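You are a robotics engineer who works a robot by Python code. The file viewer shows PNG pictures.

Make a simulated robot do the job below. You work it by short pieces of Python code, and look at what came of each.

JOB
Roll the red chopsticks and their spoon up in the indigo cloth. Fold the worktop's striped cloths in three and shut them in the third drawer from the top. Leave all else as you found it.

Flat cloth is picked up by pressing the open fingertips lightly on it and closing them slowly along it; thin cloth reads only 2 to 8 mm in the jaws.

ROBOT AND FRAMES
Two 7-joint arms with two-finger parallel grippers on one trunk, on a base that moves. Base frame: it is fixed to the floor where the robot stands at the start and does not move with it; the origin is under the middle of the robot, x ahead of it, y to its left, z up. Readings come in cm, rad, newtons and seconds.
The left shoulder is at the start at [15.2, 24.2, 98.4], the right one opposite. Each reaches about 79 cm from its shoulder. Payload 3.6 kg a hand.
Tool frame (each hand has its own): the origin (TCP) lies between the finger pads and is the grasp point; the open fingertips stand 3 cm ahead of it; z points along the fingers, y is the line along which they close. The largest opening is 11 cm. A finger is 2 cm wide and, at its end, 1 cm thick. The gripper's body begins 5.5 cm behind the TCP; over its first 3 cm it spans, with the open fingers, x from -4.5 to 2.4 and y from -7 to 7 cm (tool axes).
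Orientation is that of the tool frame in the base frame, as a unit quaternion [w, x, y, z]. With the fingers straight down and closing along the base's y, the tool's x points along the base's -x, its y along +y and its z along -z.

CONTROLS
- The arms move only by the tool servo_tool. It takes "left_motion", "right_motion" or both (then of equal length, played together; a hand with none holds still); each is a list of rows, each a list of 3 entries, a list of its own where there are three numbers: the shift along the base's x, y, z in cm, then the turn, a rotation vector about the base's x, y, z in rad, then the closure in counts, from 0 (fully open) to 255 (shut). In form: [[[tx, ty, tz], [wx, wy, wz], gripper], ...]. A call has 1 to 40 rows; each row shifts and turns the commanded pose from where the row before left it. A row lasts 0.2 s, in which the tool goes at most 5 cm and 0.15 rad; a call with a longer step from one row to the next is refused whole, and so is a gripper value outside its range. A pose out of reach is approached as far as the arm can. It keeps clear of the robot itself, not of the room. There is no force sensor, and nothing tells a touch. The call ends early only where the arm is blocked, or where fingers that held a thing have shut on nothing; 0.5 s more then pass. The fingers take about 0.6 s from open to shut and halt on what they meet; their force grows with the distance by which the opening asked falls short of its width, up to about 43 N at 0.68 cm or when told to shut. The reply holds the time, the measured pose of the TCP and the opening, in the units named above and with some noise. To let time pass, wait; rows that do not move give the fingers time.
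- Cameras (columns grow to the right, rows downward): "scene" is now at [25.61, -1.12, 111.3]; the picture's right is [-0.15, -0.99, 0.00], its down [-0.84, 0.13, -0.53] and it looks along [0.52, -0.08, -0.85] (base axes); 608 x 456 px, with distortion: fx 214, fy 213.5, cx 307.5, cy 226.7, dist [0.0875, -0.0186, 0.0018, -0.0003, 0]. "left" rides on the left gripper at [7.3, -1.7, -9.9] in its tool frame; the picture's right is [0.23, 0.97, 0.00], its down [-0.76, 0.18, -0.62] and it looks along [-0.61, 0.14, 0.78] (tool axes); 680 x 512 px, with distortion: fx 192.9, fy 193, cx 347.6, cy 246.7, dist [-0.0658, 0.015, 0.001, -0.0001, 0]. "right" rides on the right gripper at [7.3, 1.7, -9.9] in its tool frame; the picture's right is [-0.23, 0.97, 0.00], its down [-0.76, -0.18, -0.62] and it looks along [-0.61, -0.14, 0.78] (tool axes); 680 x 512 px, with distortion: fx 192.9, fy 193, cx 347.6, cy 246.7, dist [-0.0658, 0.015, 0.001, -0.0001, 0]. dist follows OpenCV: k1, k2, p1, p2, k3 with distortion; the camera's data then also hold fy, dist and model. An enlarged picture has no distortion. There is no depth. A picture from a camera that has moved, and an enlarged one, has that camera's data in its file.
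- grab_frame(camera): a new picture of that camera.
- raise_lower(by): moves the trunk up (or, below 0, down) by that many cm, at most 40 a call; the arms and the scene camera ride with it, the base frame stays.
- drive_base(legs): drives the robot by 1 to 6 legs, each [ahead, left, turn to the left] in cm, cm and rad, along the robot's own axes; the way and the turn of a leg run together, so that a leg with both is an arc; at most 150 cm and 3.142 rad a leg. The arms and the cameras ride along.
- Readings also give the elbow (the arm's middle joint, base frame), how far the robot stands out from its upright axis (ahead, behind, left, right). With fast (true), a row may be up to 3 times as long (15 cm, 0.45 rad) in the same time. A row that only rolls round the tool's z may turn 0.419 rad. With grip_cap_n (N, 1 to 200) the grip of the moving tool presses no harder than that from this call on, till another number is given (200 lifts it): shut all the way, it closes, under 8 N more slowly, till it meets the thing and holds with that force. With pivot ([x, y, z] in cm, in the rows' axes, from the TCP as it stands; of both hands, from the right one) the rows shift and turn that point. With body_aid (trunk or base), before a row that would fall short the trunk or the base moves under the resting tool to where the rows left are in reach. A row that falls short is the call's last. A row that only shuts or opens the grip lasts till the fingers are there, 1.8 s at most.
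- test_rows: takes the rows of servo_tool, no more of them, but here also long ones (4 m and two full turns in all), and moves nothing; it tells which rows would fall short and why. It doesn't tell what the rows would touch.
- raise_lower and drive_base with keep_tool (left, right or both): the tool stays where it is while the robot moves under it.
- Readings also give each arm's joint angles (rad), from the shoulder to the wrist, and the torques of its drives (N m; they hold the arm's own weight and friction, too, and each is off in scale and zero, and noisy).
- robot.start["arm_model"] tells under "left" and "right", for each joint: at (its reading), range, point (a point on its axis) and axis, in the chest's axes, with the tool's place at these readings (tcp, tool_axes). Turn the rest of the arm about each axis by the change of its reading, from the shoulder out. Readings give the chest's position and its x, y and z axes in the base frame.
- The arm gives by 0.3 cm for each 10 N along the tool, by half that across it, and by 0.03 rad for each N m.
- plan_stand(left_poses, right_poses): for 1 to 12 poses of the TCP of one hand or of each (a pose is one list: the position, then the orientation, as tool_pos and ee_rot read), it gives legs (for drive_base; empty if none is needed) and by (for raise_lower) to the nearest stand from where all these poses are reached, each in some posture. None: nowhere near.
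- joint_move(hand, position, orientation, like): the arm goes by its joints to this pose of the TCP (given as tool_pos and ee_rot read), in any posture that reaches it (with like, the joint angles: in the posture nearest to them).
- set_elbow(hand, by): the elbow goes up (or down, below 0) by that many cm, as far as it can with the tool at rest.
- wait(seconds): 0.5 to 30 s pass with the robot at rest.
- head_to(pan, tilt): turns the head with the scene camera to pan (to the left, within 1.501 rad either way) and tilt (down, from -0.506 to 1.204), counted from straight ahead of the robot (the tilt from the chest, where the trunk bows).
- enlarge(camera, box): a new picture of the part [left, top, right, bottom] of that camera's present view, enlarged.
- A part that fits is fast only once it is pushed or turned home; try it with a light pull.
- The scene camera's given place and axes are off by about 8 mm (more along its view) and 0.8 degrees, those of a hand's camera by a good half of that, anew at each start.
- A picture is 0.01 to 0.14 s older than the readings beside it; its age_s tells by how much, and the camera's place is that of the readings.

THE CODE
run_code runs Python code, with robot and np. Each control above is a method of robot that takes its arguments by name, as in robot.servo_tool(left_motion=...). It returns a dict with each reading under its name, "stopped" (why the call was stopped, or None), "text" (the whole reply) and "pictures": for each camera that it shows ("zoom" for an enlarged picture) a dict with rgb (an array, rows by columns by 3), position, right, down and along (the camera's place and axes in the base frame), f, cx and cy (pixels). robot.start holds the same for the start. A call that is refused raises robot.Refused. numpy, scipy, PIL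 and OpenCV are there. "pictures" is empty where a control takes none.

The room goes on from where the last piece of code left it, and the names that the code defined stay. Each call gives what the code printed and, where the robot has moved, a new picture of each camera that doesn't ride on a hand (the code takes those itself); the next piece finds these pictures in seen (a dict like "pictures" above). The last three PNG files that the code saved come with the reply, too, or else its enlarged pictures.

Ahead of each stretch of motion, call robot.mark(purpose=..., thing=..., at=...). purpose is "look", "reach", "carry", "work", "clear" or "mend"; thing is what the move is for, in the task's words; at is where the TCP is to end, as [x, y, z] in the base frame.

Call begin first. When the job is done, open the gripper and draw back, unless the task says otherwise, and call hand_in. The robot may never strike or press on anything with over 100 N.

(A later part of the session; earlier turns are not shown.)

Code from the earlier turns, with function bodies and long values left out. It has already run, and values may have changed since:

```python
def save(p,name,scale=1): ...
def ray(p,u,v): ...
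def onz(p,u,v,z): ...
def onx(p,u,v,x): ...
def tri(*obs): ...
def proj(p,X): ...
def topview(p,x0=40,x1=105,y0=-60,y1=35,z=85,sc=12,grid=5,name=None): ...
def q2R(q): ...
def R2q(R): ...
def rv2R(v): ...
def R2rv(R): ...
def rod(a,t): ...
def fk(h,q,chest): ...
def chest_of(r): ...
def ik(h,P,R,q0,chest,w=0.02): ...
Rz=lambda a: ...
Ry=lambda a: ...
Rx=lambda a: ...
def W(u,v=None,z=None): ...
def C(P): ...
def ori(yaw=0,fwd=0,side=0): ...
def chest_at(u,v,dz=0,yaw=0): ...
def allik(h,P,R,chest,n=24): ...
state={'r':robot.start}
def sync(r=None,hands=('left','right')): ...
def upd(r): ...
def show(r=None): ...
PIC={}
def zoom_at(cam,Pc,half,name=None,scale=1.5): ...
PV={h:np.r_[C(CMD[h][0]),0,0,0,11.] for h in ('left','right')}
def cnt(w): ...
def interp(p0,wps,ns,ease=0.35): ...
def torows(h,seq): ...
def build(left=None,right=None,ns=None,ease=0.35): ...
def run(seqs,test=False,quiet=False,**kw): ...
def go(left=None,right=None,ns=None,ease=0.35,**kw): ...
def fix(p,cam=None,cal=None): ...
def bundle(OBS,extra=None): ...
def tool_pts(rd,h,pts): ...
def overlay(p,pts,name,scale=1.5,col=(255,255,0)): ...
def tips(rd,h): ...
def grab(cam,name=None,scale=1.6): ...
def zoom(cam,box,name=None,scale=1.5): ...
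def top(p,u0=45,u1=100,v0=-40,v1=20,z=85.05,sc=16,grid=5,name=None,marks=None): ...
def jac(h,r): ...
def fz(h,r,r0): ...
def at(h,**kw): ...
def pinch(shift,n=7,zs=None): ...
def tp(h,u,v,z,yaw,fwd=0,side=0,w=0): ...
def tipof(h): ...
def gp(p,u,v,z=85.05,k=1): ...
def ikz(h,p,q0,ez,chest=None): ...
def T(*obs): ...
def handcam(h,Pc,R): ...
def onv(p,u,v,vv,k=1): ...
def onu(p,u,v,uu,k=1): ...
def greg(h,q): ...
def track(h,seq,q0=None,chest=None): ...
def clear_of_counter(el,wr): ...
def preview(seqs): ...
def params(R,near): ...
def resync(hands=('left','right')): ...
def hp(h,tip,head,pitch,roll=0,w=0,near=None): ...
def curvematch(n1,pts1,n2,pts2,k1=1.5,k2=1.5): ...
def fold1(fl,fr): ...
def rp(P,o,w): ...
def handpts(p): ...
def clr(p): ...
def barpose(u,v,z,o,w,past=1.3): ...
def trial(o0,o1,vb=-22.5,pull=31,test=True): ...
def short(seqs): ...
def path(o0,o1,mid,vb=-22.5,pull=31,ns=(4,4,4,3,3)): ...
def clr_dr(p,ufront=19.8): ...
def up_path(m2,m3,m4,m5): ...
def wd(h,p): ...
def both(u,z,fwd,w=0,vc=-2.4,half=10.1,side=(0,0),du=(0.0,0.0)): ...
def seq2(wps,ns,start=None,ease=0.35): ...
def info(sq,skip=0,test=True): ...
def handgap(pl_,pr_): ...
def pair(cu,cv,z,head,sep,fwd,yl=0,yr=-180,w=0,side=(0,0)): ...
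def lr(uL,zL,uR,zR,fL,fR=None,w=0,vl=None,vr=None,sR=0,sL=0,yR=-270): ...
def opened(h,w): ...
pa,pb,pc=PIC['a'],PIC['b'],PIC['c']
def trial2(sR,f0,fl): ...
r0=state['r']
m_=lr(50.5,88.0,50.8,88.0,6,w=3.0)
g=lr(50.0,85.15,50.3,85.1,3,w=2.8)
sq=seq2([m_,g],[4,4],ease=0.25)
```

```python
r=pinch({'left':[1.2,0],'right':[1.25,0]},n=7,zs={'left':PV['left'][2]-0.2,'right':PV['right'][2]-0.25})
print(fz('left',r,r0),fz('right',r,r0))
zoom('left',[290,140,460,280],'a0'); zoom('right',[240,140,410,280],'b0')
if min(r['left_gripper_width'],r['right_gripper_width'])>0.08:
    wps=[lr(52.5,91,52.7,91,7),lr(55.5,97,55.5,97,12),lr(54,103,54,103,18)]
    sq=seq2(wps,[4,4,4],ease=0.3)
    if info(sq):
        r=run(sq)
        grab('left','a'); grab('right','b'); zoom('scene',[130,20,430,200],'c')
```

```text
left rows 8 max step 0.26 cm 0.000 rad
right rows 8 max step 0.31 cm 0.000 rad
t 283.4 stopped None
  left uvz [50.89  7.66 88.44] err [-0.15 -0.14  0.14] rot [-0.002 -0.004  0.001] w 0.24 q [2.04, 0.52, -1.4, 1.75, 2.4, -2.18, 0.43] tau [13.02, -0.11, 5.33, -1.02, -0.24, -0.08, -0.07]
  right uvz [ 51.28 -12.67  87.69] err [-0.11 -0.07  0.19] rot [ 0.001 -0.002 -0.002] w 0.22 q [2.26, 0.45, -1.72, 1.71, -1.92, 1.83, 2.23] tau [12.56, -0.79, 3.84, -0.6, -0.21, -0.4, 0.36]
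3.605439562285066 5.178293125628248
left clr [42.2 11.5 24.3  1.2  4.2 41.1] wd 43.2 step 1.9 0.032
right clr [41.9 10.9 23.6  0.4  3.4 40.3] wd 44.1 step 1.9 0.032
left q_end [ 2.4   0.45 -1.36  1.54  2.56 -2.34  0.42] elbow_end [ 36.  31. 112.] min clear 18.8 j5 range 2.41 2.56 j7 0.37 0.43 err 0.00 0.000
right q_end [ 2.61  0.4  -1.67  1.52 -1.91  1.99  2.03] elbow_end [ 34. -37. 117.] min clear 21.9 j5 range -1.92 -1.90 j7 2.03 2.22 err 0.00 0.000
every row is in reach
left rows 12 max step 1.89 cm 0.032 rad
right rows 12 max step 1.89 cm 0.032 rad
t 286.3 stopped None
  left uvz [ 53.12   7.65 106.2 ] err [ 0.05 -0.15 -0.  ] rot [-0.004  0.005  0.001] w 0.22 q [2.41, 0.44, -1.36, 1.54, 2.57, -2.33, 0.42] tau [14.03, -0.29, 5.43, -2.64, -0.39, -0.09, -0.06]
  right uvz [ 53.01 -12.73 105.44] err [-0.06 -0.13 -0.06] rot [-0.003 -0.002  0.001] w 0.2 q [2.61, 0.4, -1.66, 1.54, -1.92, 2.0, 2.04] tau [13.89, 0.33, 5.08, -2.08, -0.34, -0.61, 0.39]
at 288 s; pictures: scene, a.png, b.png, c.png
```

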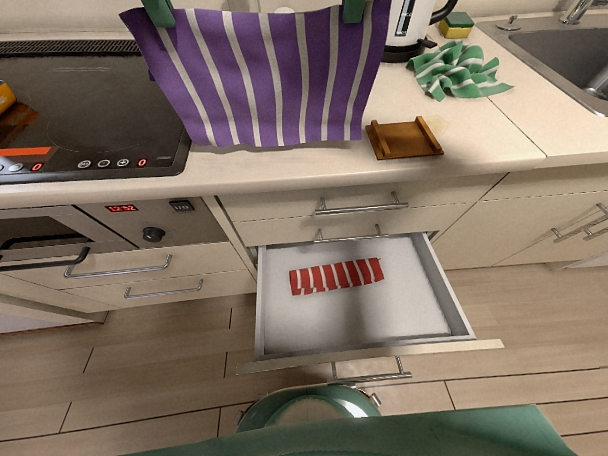

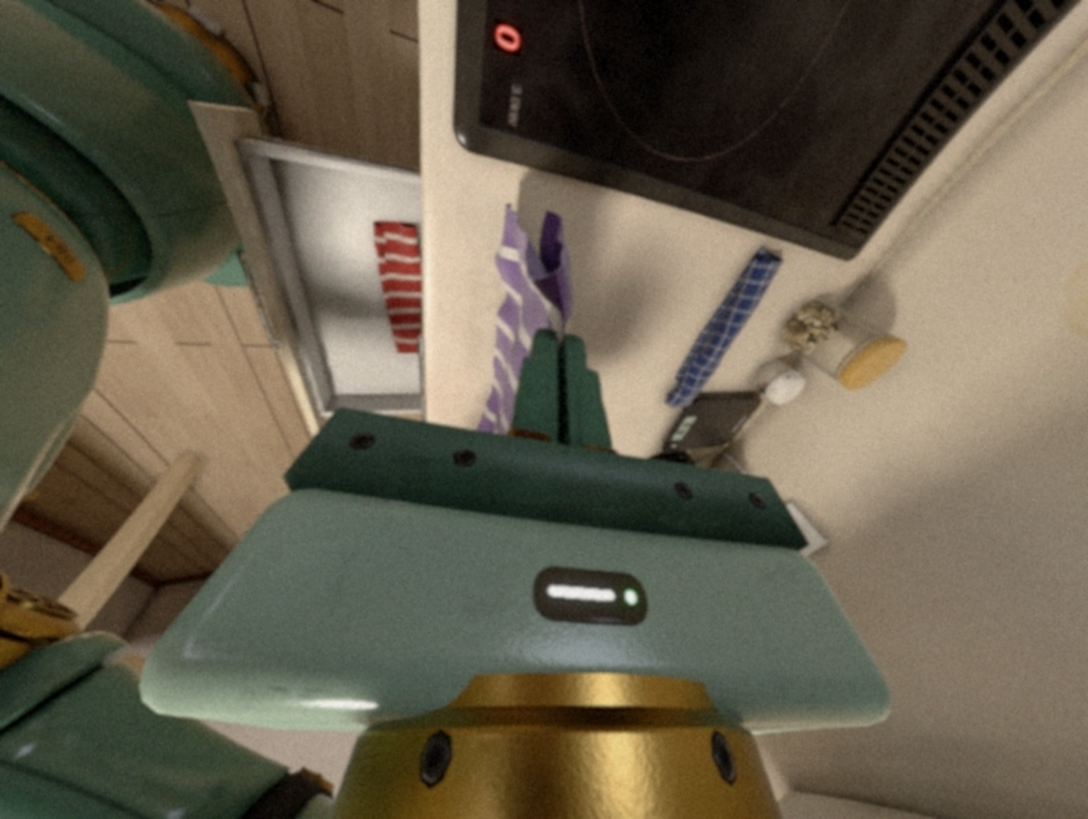

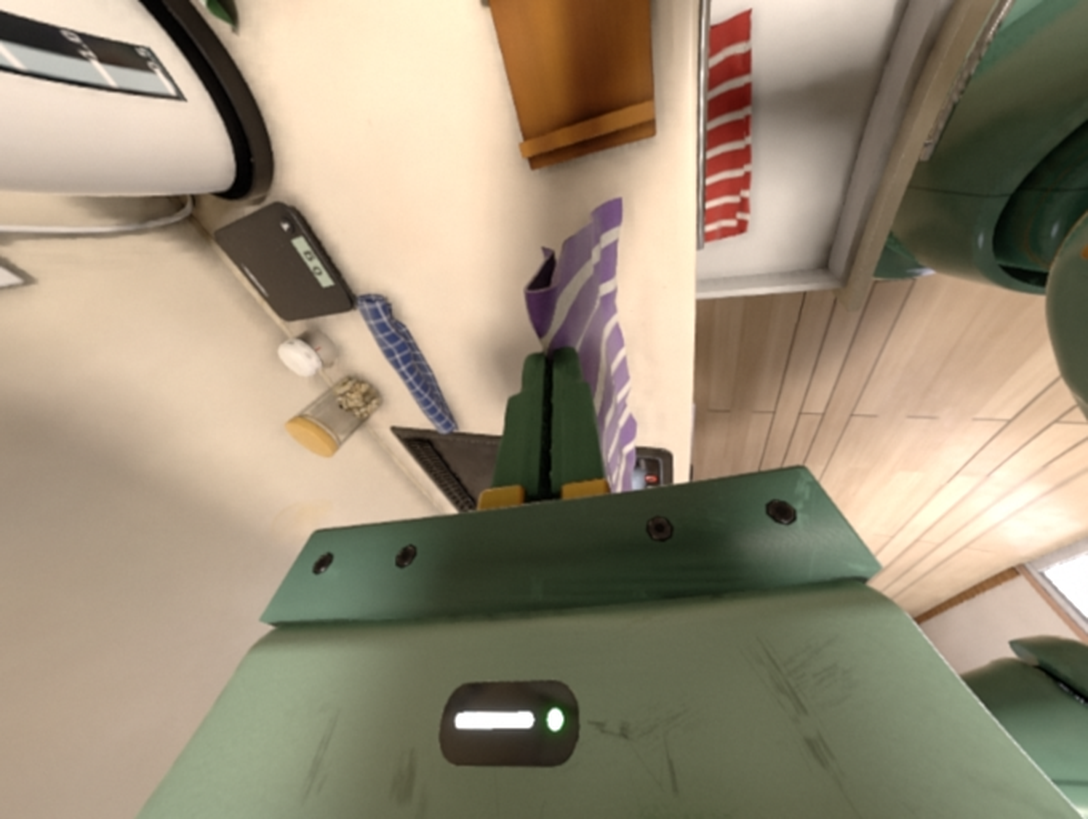

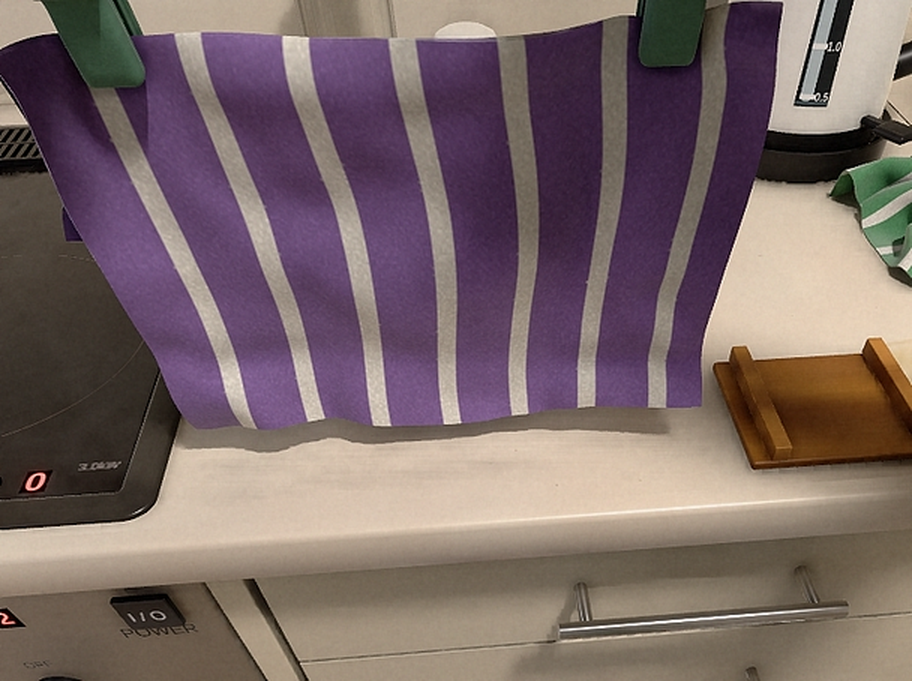

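```python
print('LL',T(('a',508,204,1.6),('c',188,428,1.5)),'LR',T(('b',621,197,1.6),('c',702,407,1.5)))
print('flap1 L',T(('a',547,212,1.6),('c',66,240,1.5)),'top L',T(('a',552,275,1.6),('c',0,55,1.5)),'top R',T(('b',528,290,1.6),('c',783,3,1.5)))
print('flap1 R',onv(PIC['b'],542,247,-17,1.6),onv(PIC['b'],542,247,-16.5,1.6))
print([onu(PIC['c'],*x,53.3,1.5).tolist() for x in[(248,428),(315,421),(380,426),(452,424),(520,414),(586,407),(657,408)]])
print(tipof('left'),tipof('right'))
zoom('left',[295,115,385,215],'a2'); zoom('right',[310,115,410,225],'b2')
```

```text
LL (array([53.72, 11.66, 87.37]), [0.13, 0.13]) LR (array([ 52.4 , -17.15,  87.66]), [0.06, 0.06])
flap1 L (array([53.94, 12.89, 97.06]), [0.07, 0.07]) top L (array([ 52.72,  11.34, 103.44]), [0.14, 0.14]) top R (array([ 53.37, -16.99, 104.09]), [0.01, 0.01])
flap1 R [ 55.  -17.   98.2] [ 55.9 -16.5  96. ]
[[53.3, 8.4, 87.4], [53.3, 4.6, 87.6], [53.3, 1.1, 87.0], [53.3, -3.0, 86.8], [53.3, -6.9, 87.2], [53.3, -10.7, 87.4], [53.3, -14.9, 87.1]]
[ 54.    7.8 103. ] [ 54.  -12.6 103. ]
at 288 s; pictures: a2.png, b2.png
```

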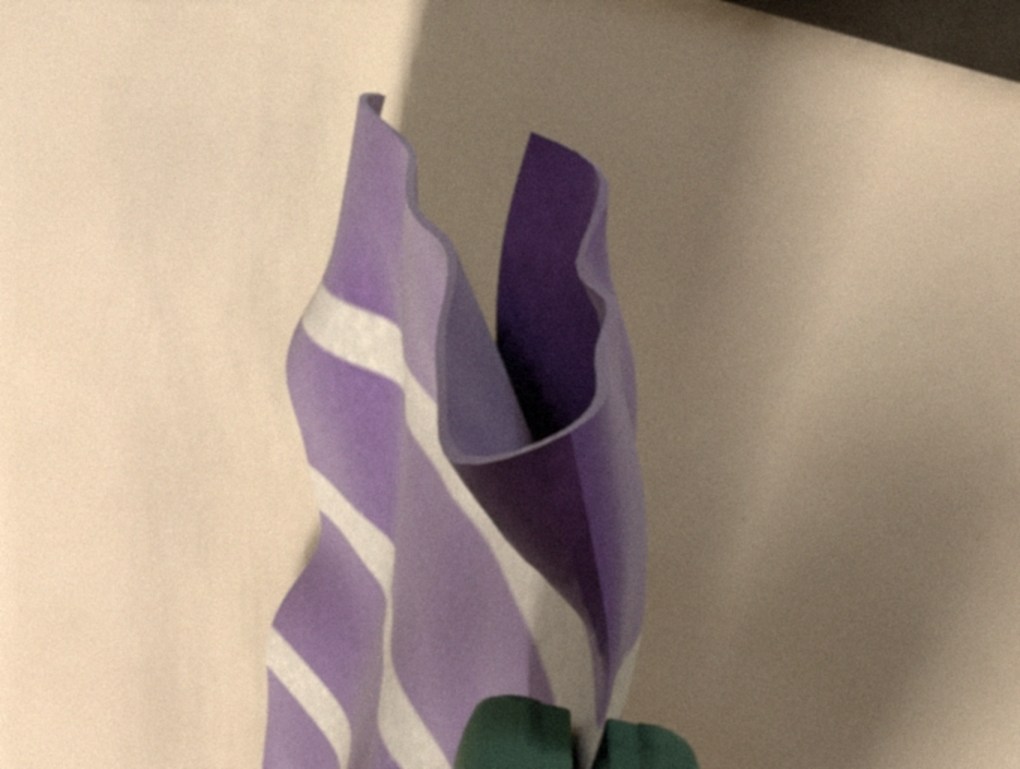

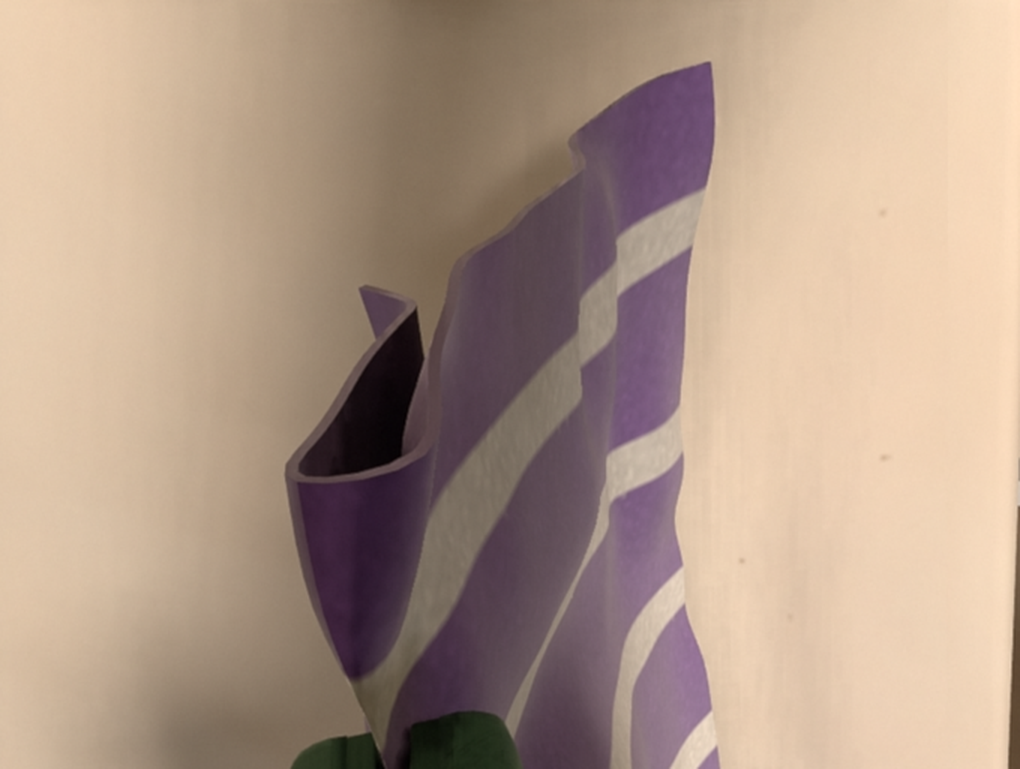

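```python
vL,vR=0.2,-20.2
wps=[lr(42,101,42,101,14,vl=6,vr=-14.4),lr(37,86,37,86,2,vl=3.5,vr=-16.9),lr(35,72,35,72,-4,vl=1,vr=-19.4),lr(34,61.6,34,61.6,-8)]
lay=[lr(32.6,60.1,32.6,60.1,-8),lr(29,59.2,29,59.2,-9),lr(26.3,57,26.3,57,-10),lr(25.3,54.3,25.3,54.3,-12)]
ok=info(seq2(wps+lay,[5,5,5,6,2,3,3,3],ease=0.2),5)
sq=seq2(wps,[5,5,5,6],ease=0.15)
if ok and info(sq,5):
    robot.mark(purpose='carry',thing='purple striped cloth',at=W(wps[-1][1][:3]).tolist())
    r=run(sq); print(C(r['right_elbow']),C(r['left_elbow']))
    grab('left','a'); grab('right','b'); zoom('scene',[230,240,410,380],'c')
```

```text
left clr [2.6 2.8 7.7 4.2 6.2 9.3] wd 32.3 step 3.8 0.050
right clr [2.3 2.6 7.2 4.2 6.2 8.6] wd 28.0 step 3.8 0.050
left q_end [ 1.35  0.34 -1.82  2.05  1.59 -1.71  0.74] elbow_end [34. 28. 81.] min clear 9.6 j5 range 1.59 2.76 j7 0.45 0.81 err 0.00 0.000
right q_end [ 1.54  0.72 -2.08  2.24 -2.52  1.41  2.84] elbow_end [ 33. -46.  87.] min clear 10.1 j5 range -2.52 -1.80 j7 2.07 2.85 err 0.00 0.000
every row is in reach
left clr [13.2  2.8  8.2  4.3  6.4 16.7] wd 32.3 step 3.8 0.050
right clr [12.9  2.7  7.6  4.3  6.4 16. ] wd 28.0 step 3.8 0.050
left q_end [ 1.57  0.36 -1.69  2.01  1.84 -1.79  0.66] elbow_end [38. 29. 87.] min clear 9.6 j5 range 1.84 2.76 j7 0.45 0.81 err 0.00 0.000
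right q_end [ 1.78  0.75 -1.96  2.21 -2.28  1.49  2.65] elbow_end [ 34. -47.  93.] min clear 10.2 j5 range -2.28 -1.80 j7 2.06 2.65 err 0.00 0.000
every row is in reach
left rows 21 max step 3.81 cm 0.050 rad
right rows 21 max step 3.81 cm 0.050 rad
t 292.4 stopped None
  left uvz [34.3   0.16 64.92] err [-0.11 -0.04 -0.  ] rot [-0.001  0.001 -0.   ] w 0.22 q [1.57, 0.36, -1.68, 2.02, 1.84, -1.8, 0.67] tau [11.59, -0.83, 5.33, 2.42, -0.02, 0.08, 0.04]
  right uvz [ 34.32 -20.22  64.2 ] err [-0.1  -0.02 -0.02] rot [ 0.004 -0.005 -0.   ] w 0.2 q [1.8, 0.75, -1.98, 2.22, -2.28, 1.48, 2.67] tau [11.27, 0.27, 4.41, 2.95, 0.18, -0.13, 0.38]
[ 34.14464667 -47.13441634  93.5       ] [37.64369988 28.89671364 86.78      ]
at 293 s; pictures: scene, a.png, b.png, c.png
```

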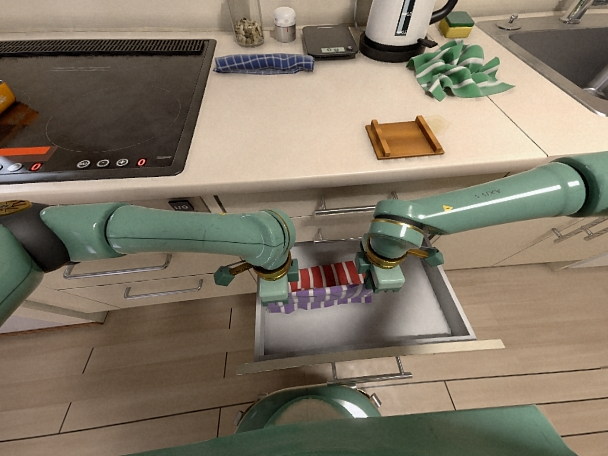

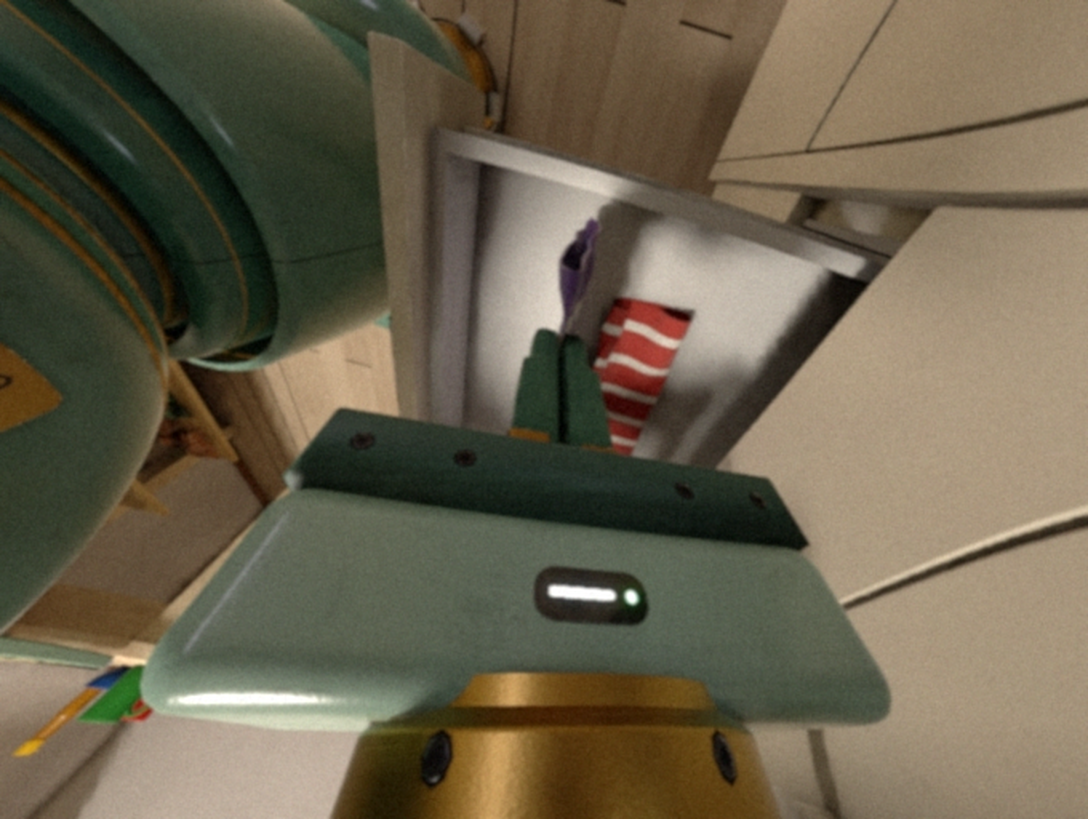

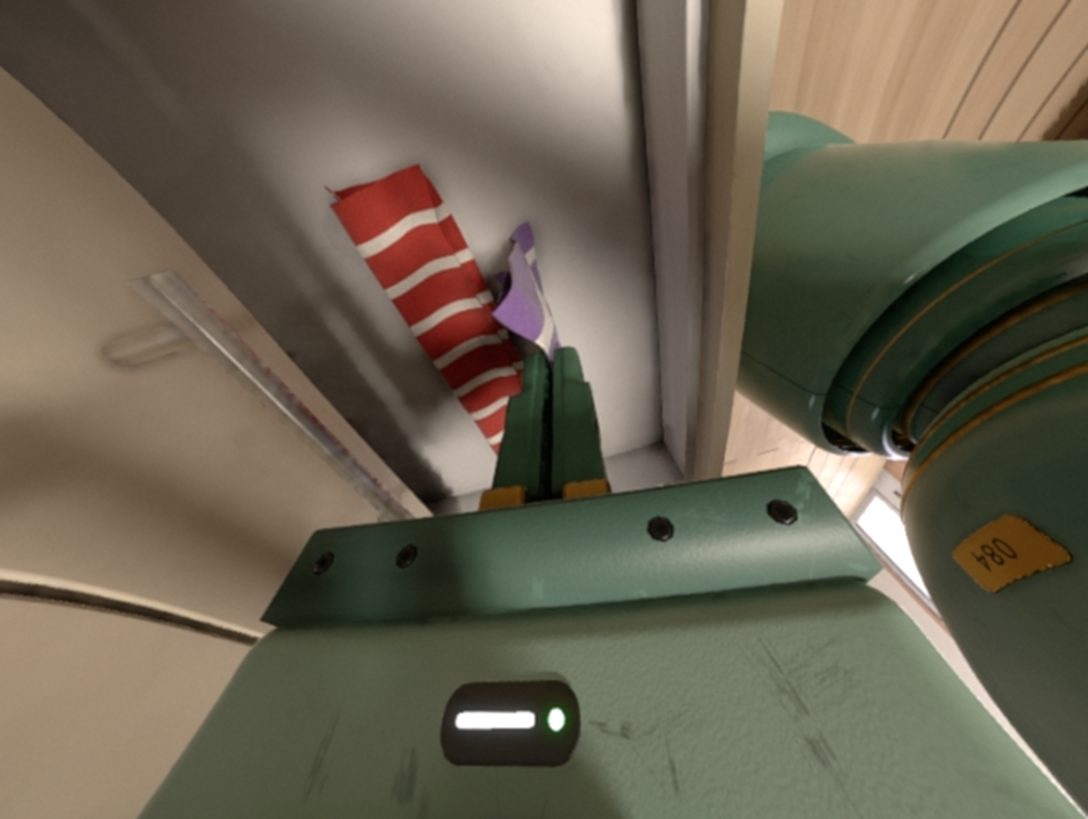

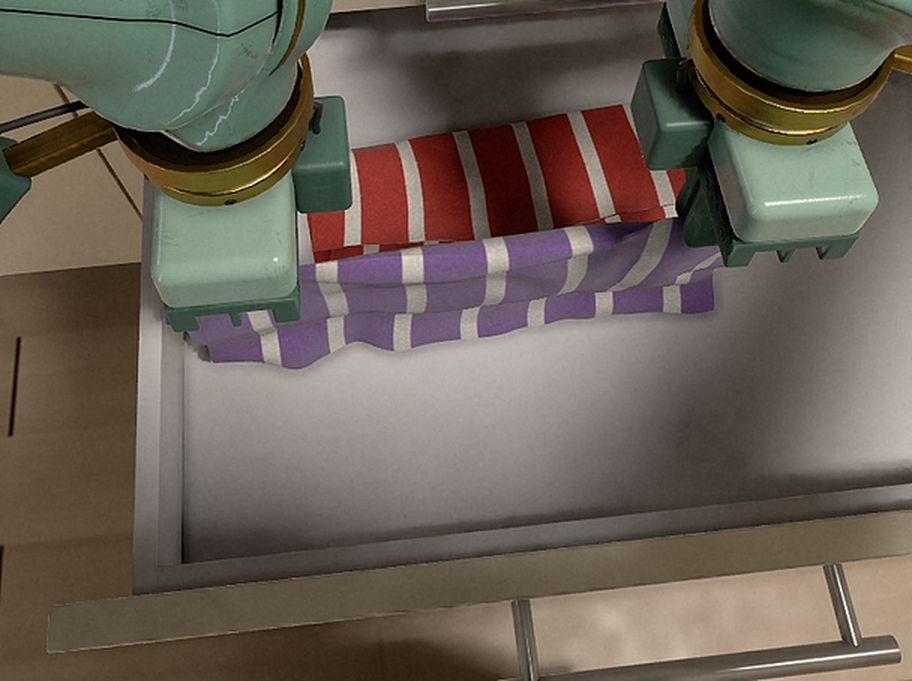

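```python
print('wall foot',gp(PIC['a'],481,165,45.1,1.6),gp(PIC['a'],463,420,45.1,1.6),gp(PIC['b'],637,20,45.1,1.6),gp(PIC['b'],662,440,45.1,1.6))
print('corner R',T(('b',528,222,1.6),('c',714,311,1.5)),'L',T(('a',592,221,1.6),('c',212,362,1.5)))
sq=seq2(lay,[2,4,3,3],ease=0.4)
if info(sq):
    robot.mark(purpose='work',thing='purple striped cloth (second fold)',at=W(lay[-1][1][:3]).tolist())
    r=run(sq)
    zoom('left',[290,110,470,270],'a'); zoom('right',[220,110,420,280],'b'); zoom('scene',[230,240,410,380],'c')
```

```text
wall foot [23.4   6.07 45.1 ] [ 23.64 -23.4   45.1 ] [ 22.74 -33.98  45.1 ] [22.58  7.1  45.1 ]
corner R (array([ 33.16, -24.46,  47.05]), [0.07, 0.07]) L (array([33.42,  4.53, 46.41]), [0.19, 0.19])
left clr [2.6 3.2 7.8 5.7 7.  9.3] wd 34.5 step 1.3 0.014
right clr [2.3 3.2 7.3 5.6 7.  8.6] wd 29.3 step 1.3 0.014
left q_end [ 1.35  0.35 -1.81  2.05  1.59 -1.72  0.74] elbow_end [34. 28. 81.] min clear 9.9 j5 range 1.59 1.81 j7 0.67 0.81 err 0.00 0.000
right q_end [ 1.56  0.71 -2.1   2.24 -2.51  1.39  2.86] elbow_end [ 33. -46.  88.] min clear 10.8 j5 range -2.51 -2.29 j7 2.68 2.86 err 0.00 0.000
every row is in reach
left rows 12 max step 1.27 cm 0.014 rad
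right rows 12 max step 1.27 cm 0.014 rad
t 295.7 stopped None
  left uvz [25.87  0.13 57.64] err [-0.05 -0.07  0.06] rot [ 0.002 -0.002 -0.003] w 0.22 q [1.35, 0.34, -1.81, 2.06, 1.6, -1.73, 0.75] tau [9.55, -1.33, 5.09, 3.44, 0.13, 0.21, -0.01]
  right uvz [ 25.88 -20.26  56.87] err [-0.04 -0.06 -0.01] rot [ 0.004  0.002 -0.001] w 0.2 q [1.52, 0.74, -2.05, 2.25, -2.54, 1.44, 2.82] tau [8.37, 0.31, 3.04, 4.21, 0.21, -0.22, 0.43]
at 296 s; pictures: scene, a.png, b.png, c.png
```

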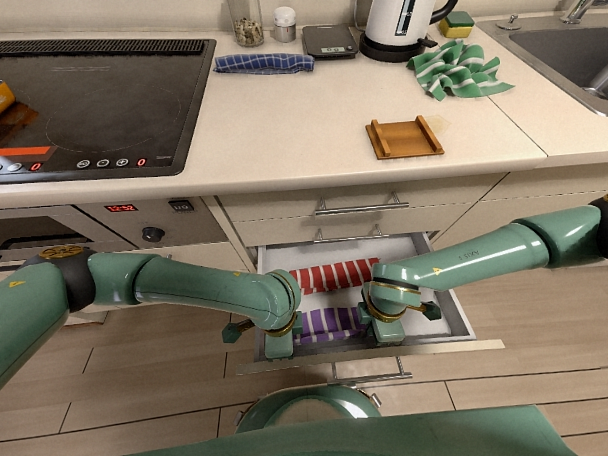

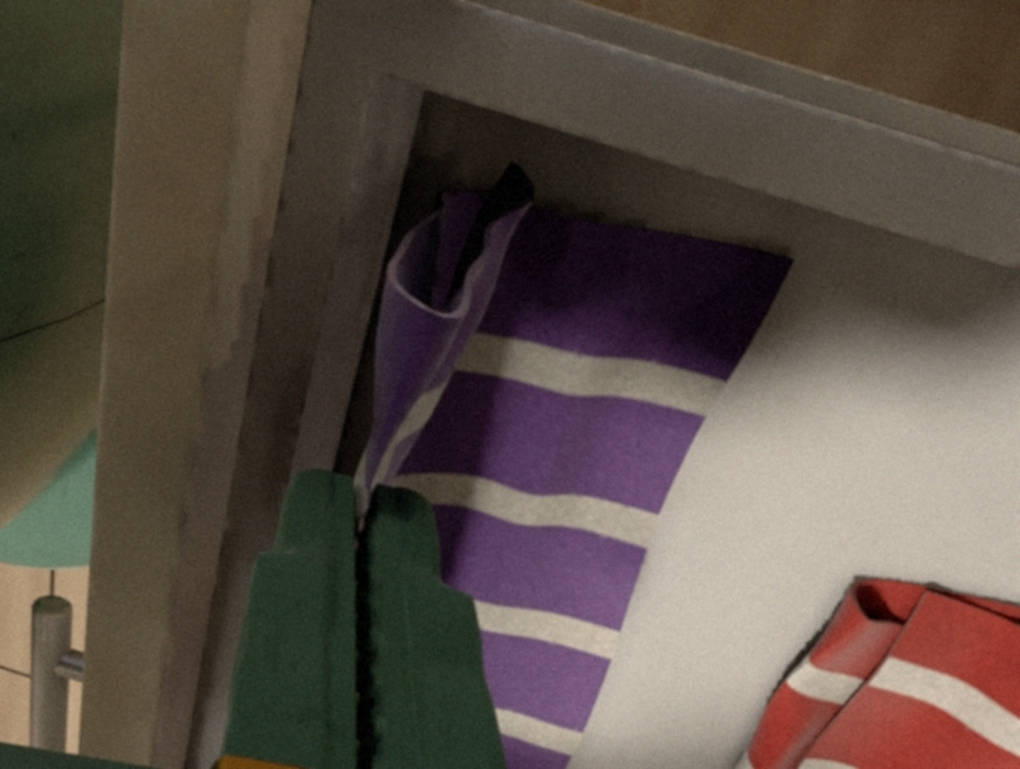

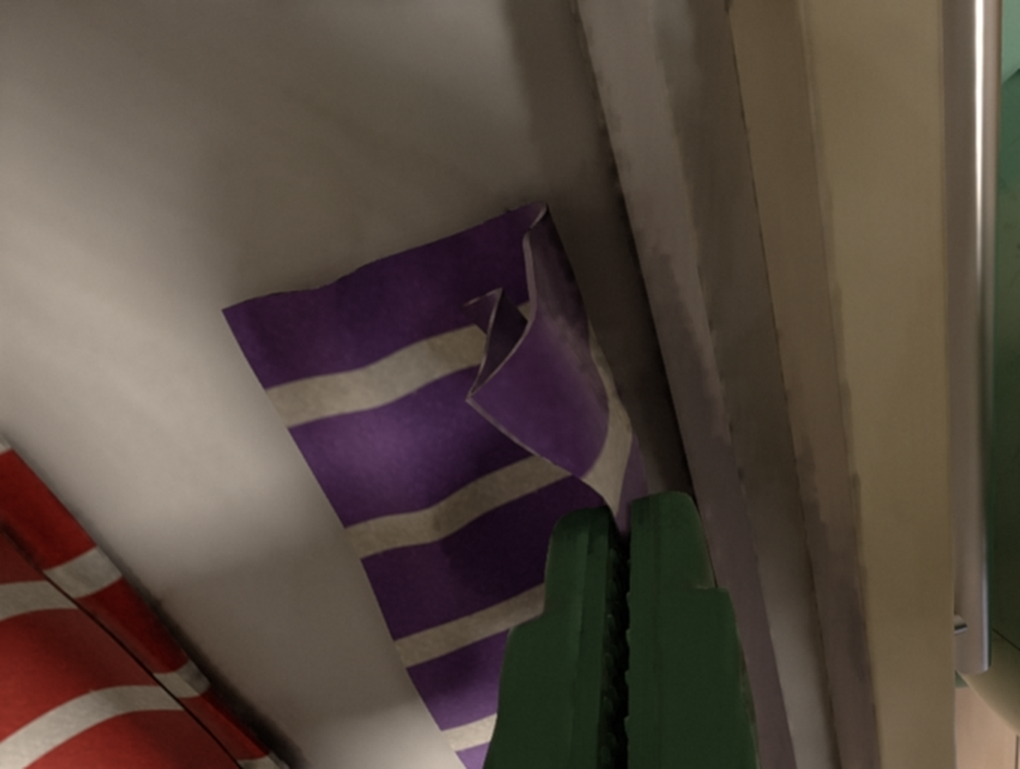

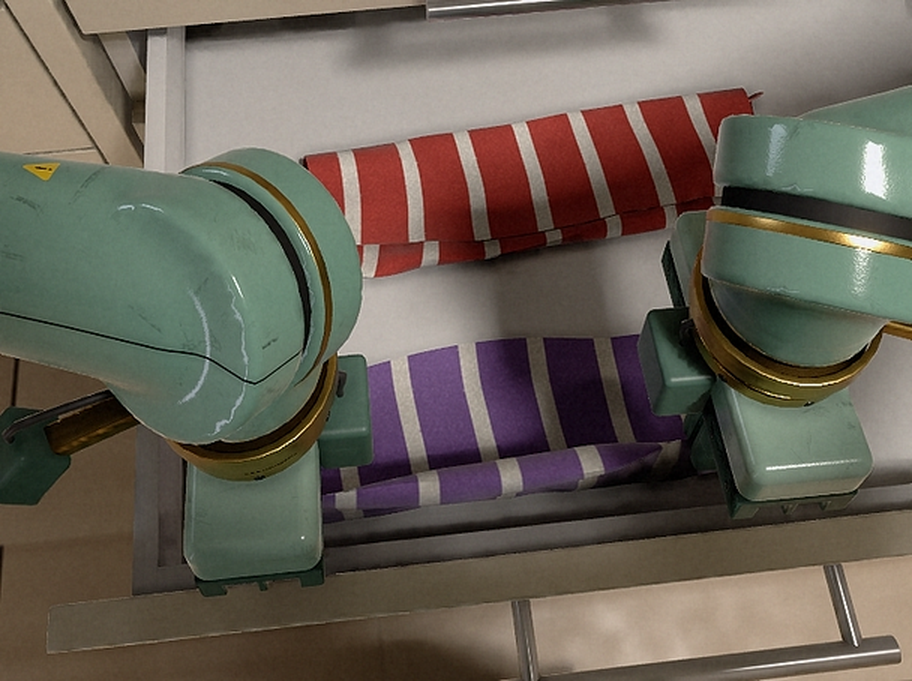

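```python
pa,pb,pc=PIC['a'],PIC['b'],PIC['c']
print('L hem',[gp(pa,*x,45.25,1.5).tolist() for x in[(793,260),(715,398),(653,530),(615,645)]],'bend',gp(pa,442,195,45.8,1.5))
print('R hem',[gp(pb,*x,45.25,1.5).tolist() for x in[(222,310),(278,410),(353,543),(400,655)]],'bend',gp(pb,546,205,45.8,1.5))
print('scene hem',[gp(pc,*x,45.25,1.5).tolist() for x in[(400,358),(466,345),(535,337),(603,338)]])
```

```text
L hem [[32.21, 5.06, 45.25], [32.04, 1.75, 45.25], [32.16, -1.99, 45.25], [32.71, -5.78, 45.25]] bend [24.29  4.32 45.8 ]
R hem [[32.36, -24.15, 45.25], [32.35, -21.62, 45.25], [32.31, -17.53, 45.25], [32.72, -13.42, 45.25]] bend [ 24.55 -24.27  45.8 ]
scene hem [[32.71, -6.1, 45.25], [33.07, -10.02, 45.25], [33.14, -14.12, 45.25], [32.71, -18.09, 45.25]]
at 296 s; pictures: none, as the robot has not moved
```

```python
f=[lr(27.7,51.4,27.7,51.4,-19),lr(30.0,49.5,30.0,49.5,-20),lr(31.1,46.9,31.2,47.0,-20)]
sq=seq2(f,[4,3,4],ease=0.3)
if info(sq):
    r=run(sq)
    zoom('left',[270,110,450,270],'a'); zoom('right',[240,120,440,290],'b'); zoom('scene',[230,240,410,380],'c')
```

```text
left clr [ 2.7  3.8  3.5 10.3  5.2  1.8] wd 37.0 step 1.2 0.039
right clr [ 2.3  4.3  3.6 10.9  5.1  1.2] wd 32.3 step 1.2 0.039
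left q_end [ 1.24  0.29 -1.7   1.57  1.69 -1.61  0.25] elbow_end [33. 27. 78.] min clear 8.7 j5 range 1.61 1.72 j7 0.25 0.69 err 0.00 0.000
right q_end [ 1.43  0.6  -1.98  1.75 -2.19  1.31  2.44] elbow_end [ 33. -43.  84.] min clear 8.6 j5 range -2.49 -2.19 j7 2.44 2.78 err 0.00 0.000
every row is in reach
left rows 11 max step 1.24 cm 0.039 rad
right rows 11 max step 1.24 cm 0.039 rad
t 298.6 stopped None
  left uvz [32.02  0.09 50.07] err [-0.1  -0.11  0.  ] rot [ 0.001 -0.006  0.   ] w 0.22 q [1.24, 0.29, -1.71, 1.58, 1.68, -1.6, 0.26] tau [11.14, -0.81, 4.55, 3.66, 0.16, 0.12, 0.07]
  right uvz [ 32.09 -20.27  49.46] err [-0.14 -0.07 -0.01] rot [ 0.004 -0.006 -0.   ] w 0.2 q [1.43, 0.61, -1.99, 1.76, -2.19, 1.29, 2.46] tau [10.94, 0.05, 3.85, 3.2, 0.45, -0.06, 0.34]
at 299 s; pictures: scene, a.png, b.png, c.png
```

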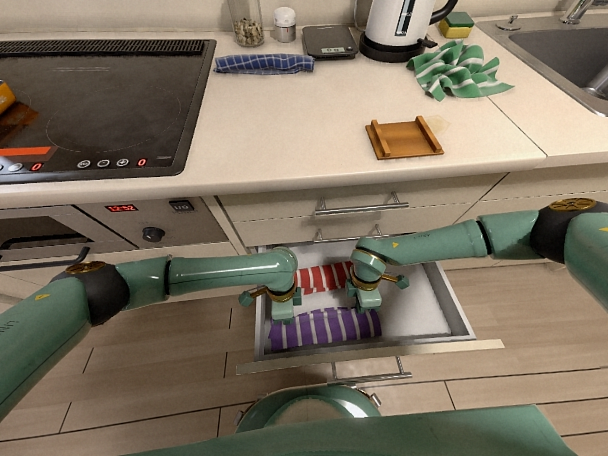

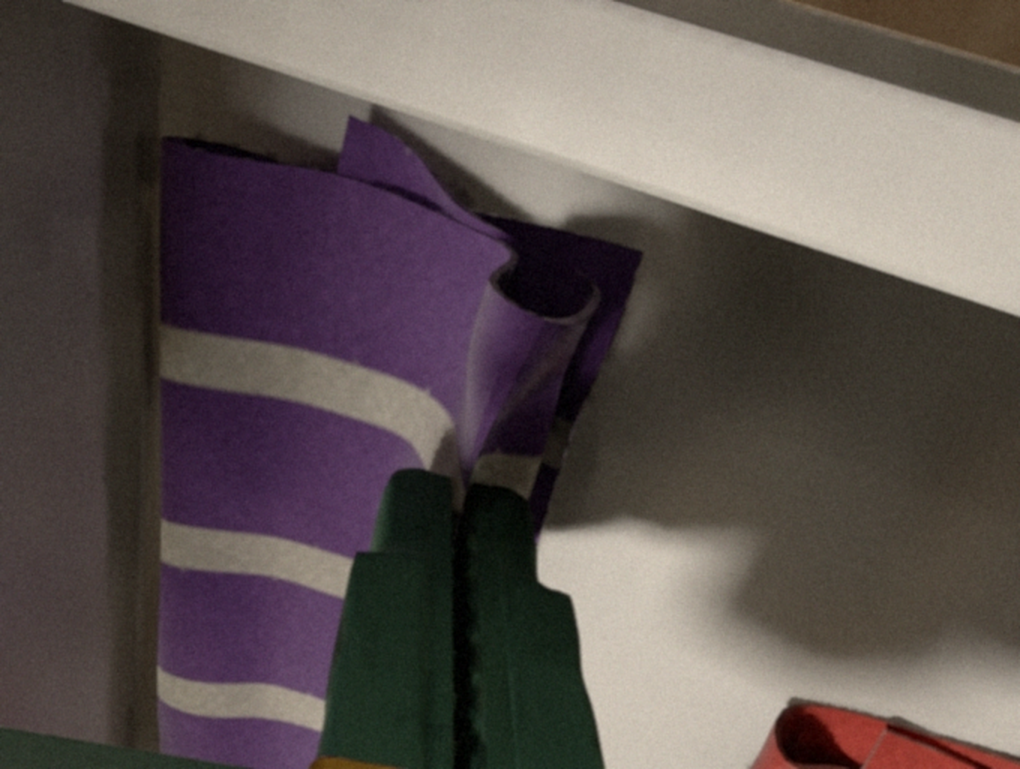

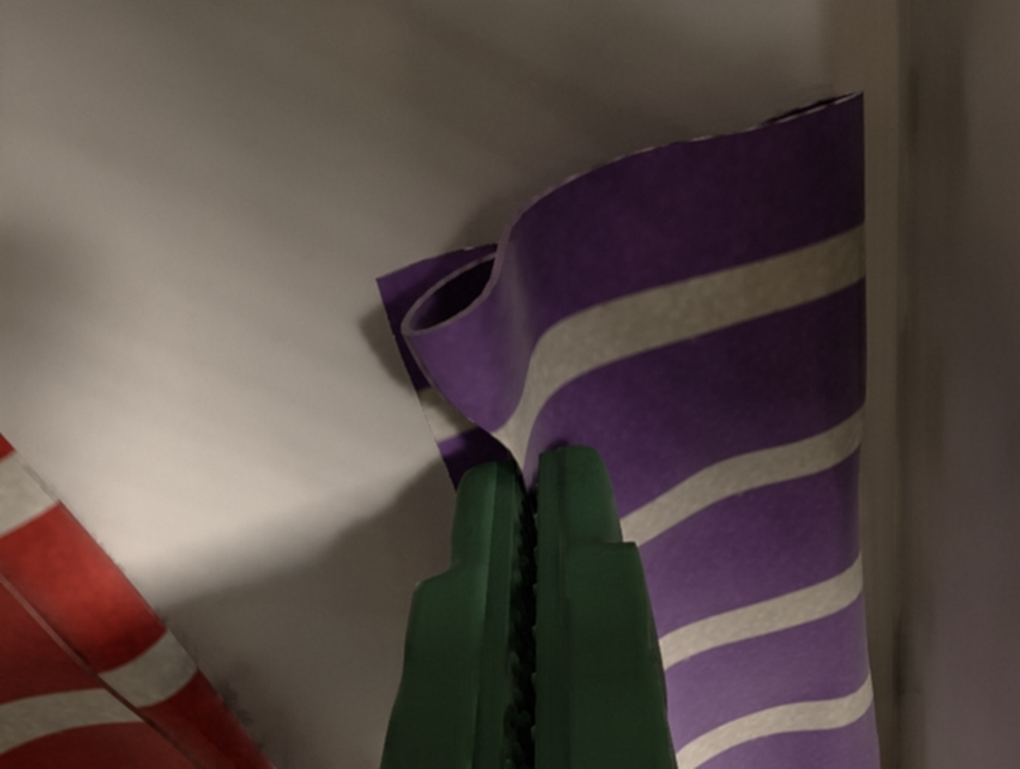

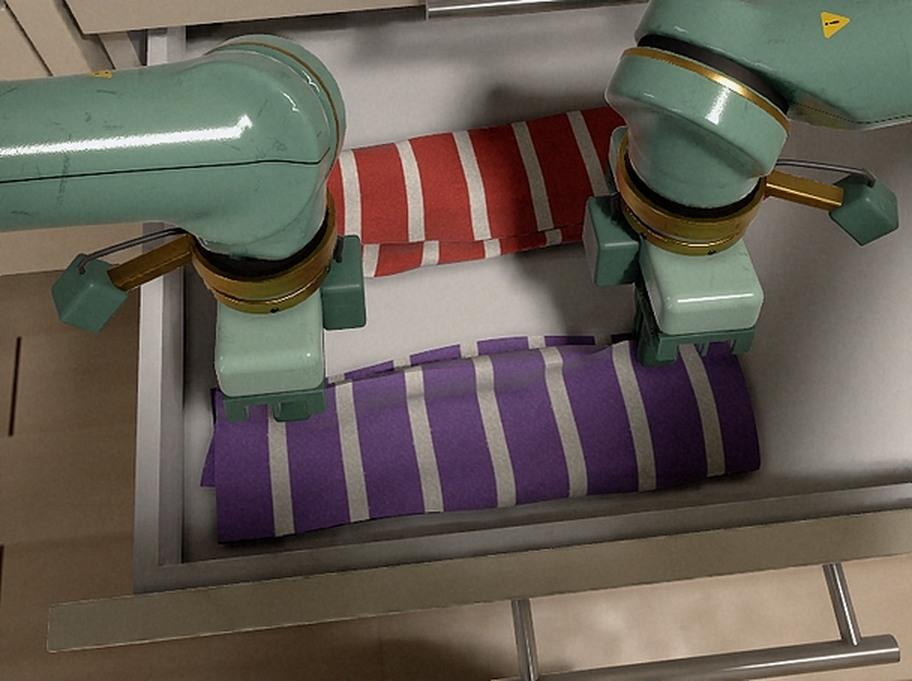

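```python
wps=[lr(31.7,47.0,31.8,47.1,-18,w=2.2),lr(32.0,49.5,32.1,49.5,-14,w=2.4),lr(33,56,33,56,-8,w=2.6)]
sq=seq2(wps,[3,2,3],ease=0.4)
if info(sq):
    robot.mark(purpose='clear',thing='purple striped cloth',at=W(wps[-1][1][:3]).tolist())
    r=run(sq)
    zoom('left',[280,110,430,270],'a'); zoom('right',[270,110,440,280],'b'); zoom('scene',[230,240,410,380],'c')
```

```text
left clr [6.3 3.4 3.  6.2 5.2 1.6] wd 38.9 step 2.6 0.040
right clr [6.2 3.5 3.1 6.3 5.1 1. ] wd 34.4 step 2.6 0.040
left q_end [ 1.43  0.36 -1.73  1.93  1.67 -1.73  0.59] elbow_end [36. 29. 83.] min clear 8.7 j5 range 1.62 1.68 j7 0.25 0.59 err 0.00 0.000
right q_end [ 1.63  0.72 -1.98  2.12 -2.4   1.43  2.67] elbow_end [ 33. -46.  89.] min clear 8.5 j5 range -2.40 -2.19 j7 2.45 2.67 err 0.00 0.000
every row is in reach
left rows 8 max step 2.63 cm 0.040 rad
right rows 8 max step 2.63 cm 0.040 rad
t 300.8 stopped None
  left uvz [33.34  0.11 59.33] err [-0.07 -0.09  0.01] rot [-0.002 -0.002 -0.   ] w 2.52 q [1.44, 0.35, -1.73, 1.94, 1.66, -1.73, 0.6] tau [11.51, -1.05, 5.22, 2.5, 0.06, -0.01, 0.03]
  right uvz [ 33.4  -20.29  58.66] err [-0.01 -0.09  0.04] rot [-0.003 -0.006 -0.001] w 2.52 q [1.63, 0.72, -1.99, 2.13, -2.41, 1.43, 2.68] tau [10.39, 0.08, 3.73, 3.09, 0.26, -0.24, 0.39]
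at 301 s; pictures: scene, a.png, b.png, c.png
```

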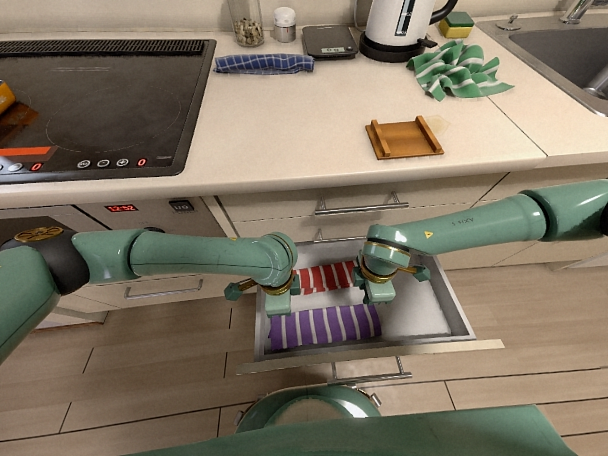

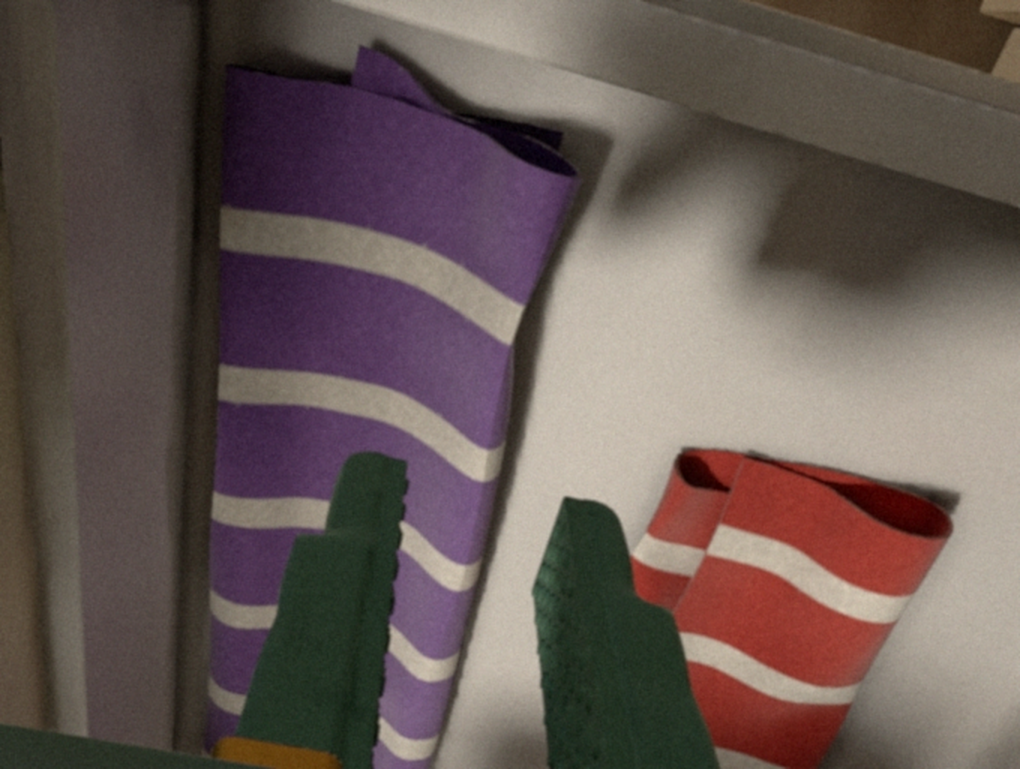

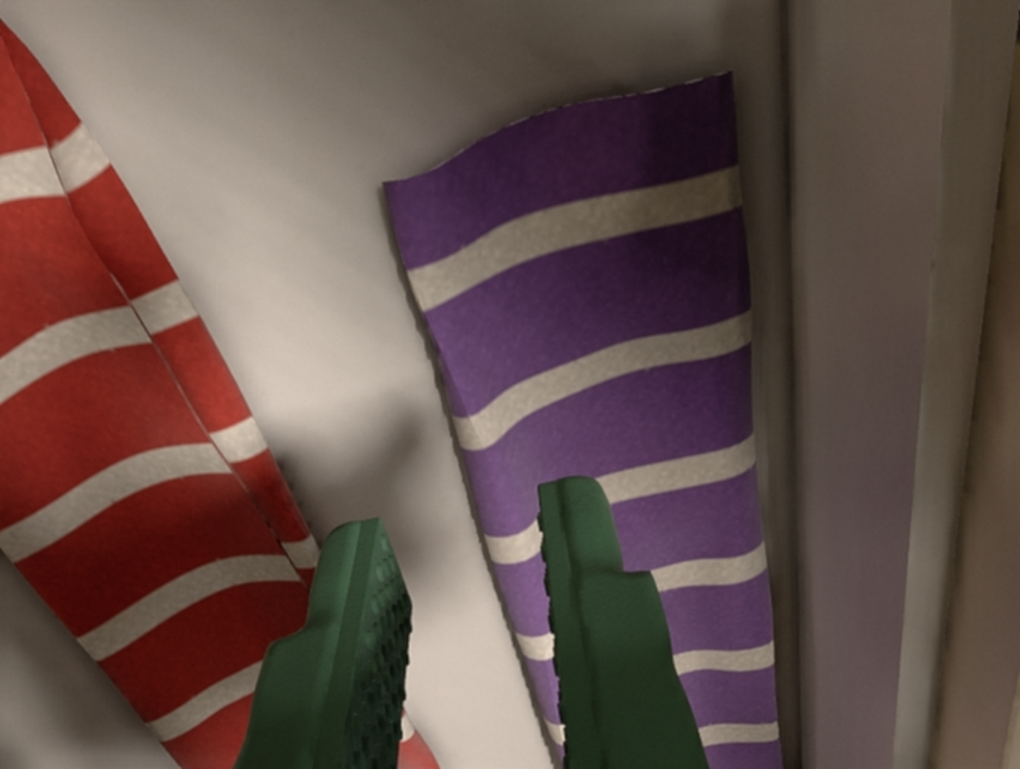

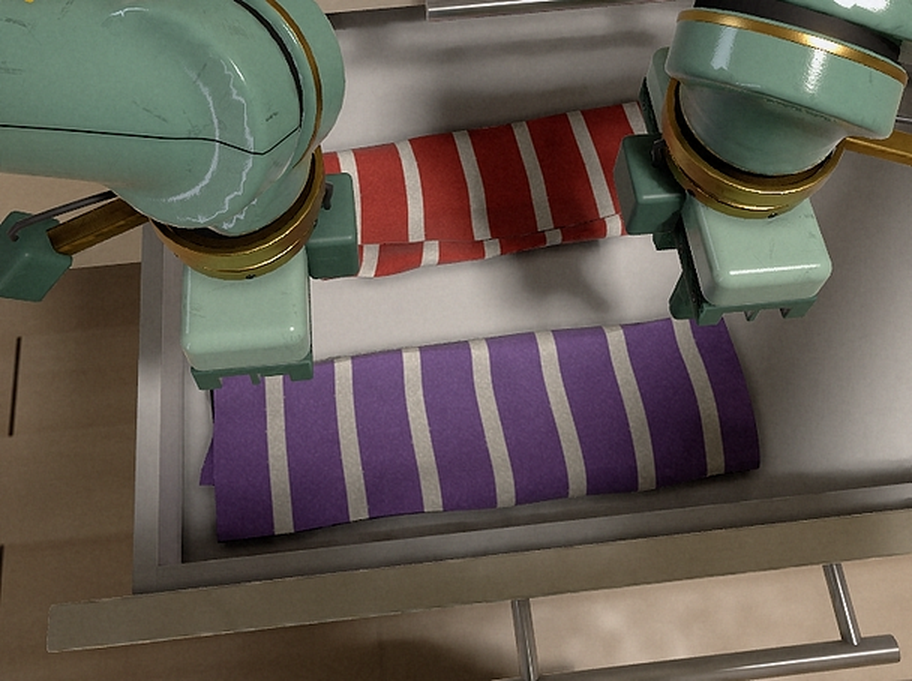

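```python
pa,pb,pc=PIC['a'],PIC['b'],PIC['c']
print('L crease2',gp(pa,228,67,45.8,1.5),'crease1',gp(pa,577,178,46.2,1.5),'hem2',gp(pa,561,132,45.2,1.5),'flap1 corner',T(('a',360,46,1.5),('c',200,486,1.5)))
print('R crease2',gp(pb,732,71,45.9,1.5),'crease1',gp(pb,384,183,46.0,1.5))
print('scene',[gp(pc,*x,45.9,1.5)[:2].tolist() for x in[(219,542),(505,507),(759,468),(724,318),(478,338),(273,376)]])
print('red near edge',[gp(pb,*x,45.8,1.5)[:2].tolist() for x in[(80,125),(180,283),(255,420)]],[gp(pa,*x,45.8,1.5)[:2].tolist() for x in[(680,452),(636,548)]])
im=top(PIC['pr1'],u0=58,u1=84,v0=-62,v1=-30,z=85.3,sc=28,name='gtop')
zoom('scene',[398,28,523,113],'gr1')
```

```text
L crease2 [24.35  4.44 45.8 ] crease1 [32.82  4.36 46.2 ] hem2 [32.17  5.04 45.2 ] flap1 corner (array([27.12,  5.53, 44.95]), [0.02, 0.02])
R crease2 [ 24.28 -24.6   45.9 ] crease1 [ 32.8 -24.5  46. ]
scene [[24.23, 4.39], [24.45, -10.99], [25.02, -25.16], [33.01, -25.27], [33.24, -10.71], [32.28, 1.25]]
red near edge [[38.94, -27.32], [38.34, -23.66], [38.0, -19.8]] [[37.59, -1.4], [37.46, -4.59]]
at 301 s; pictures: gtop.png, gr1.png
```

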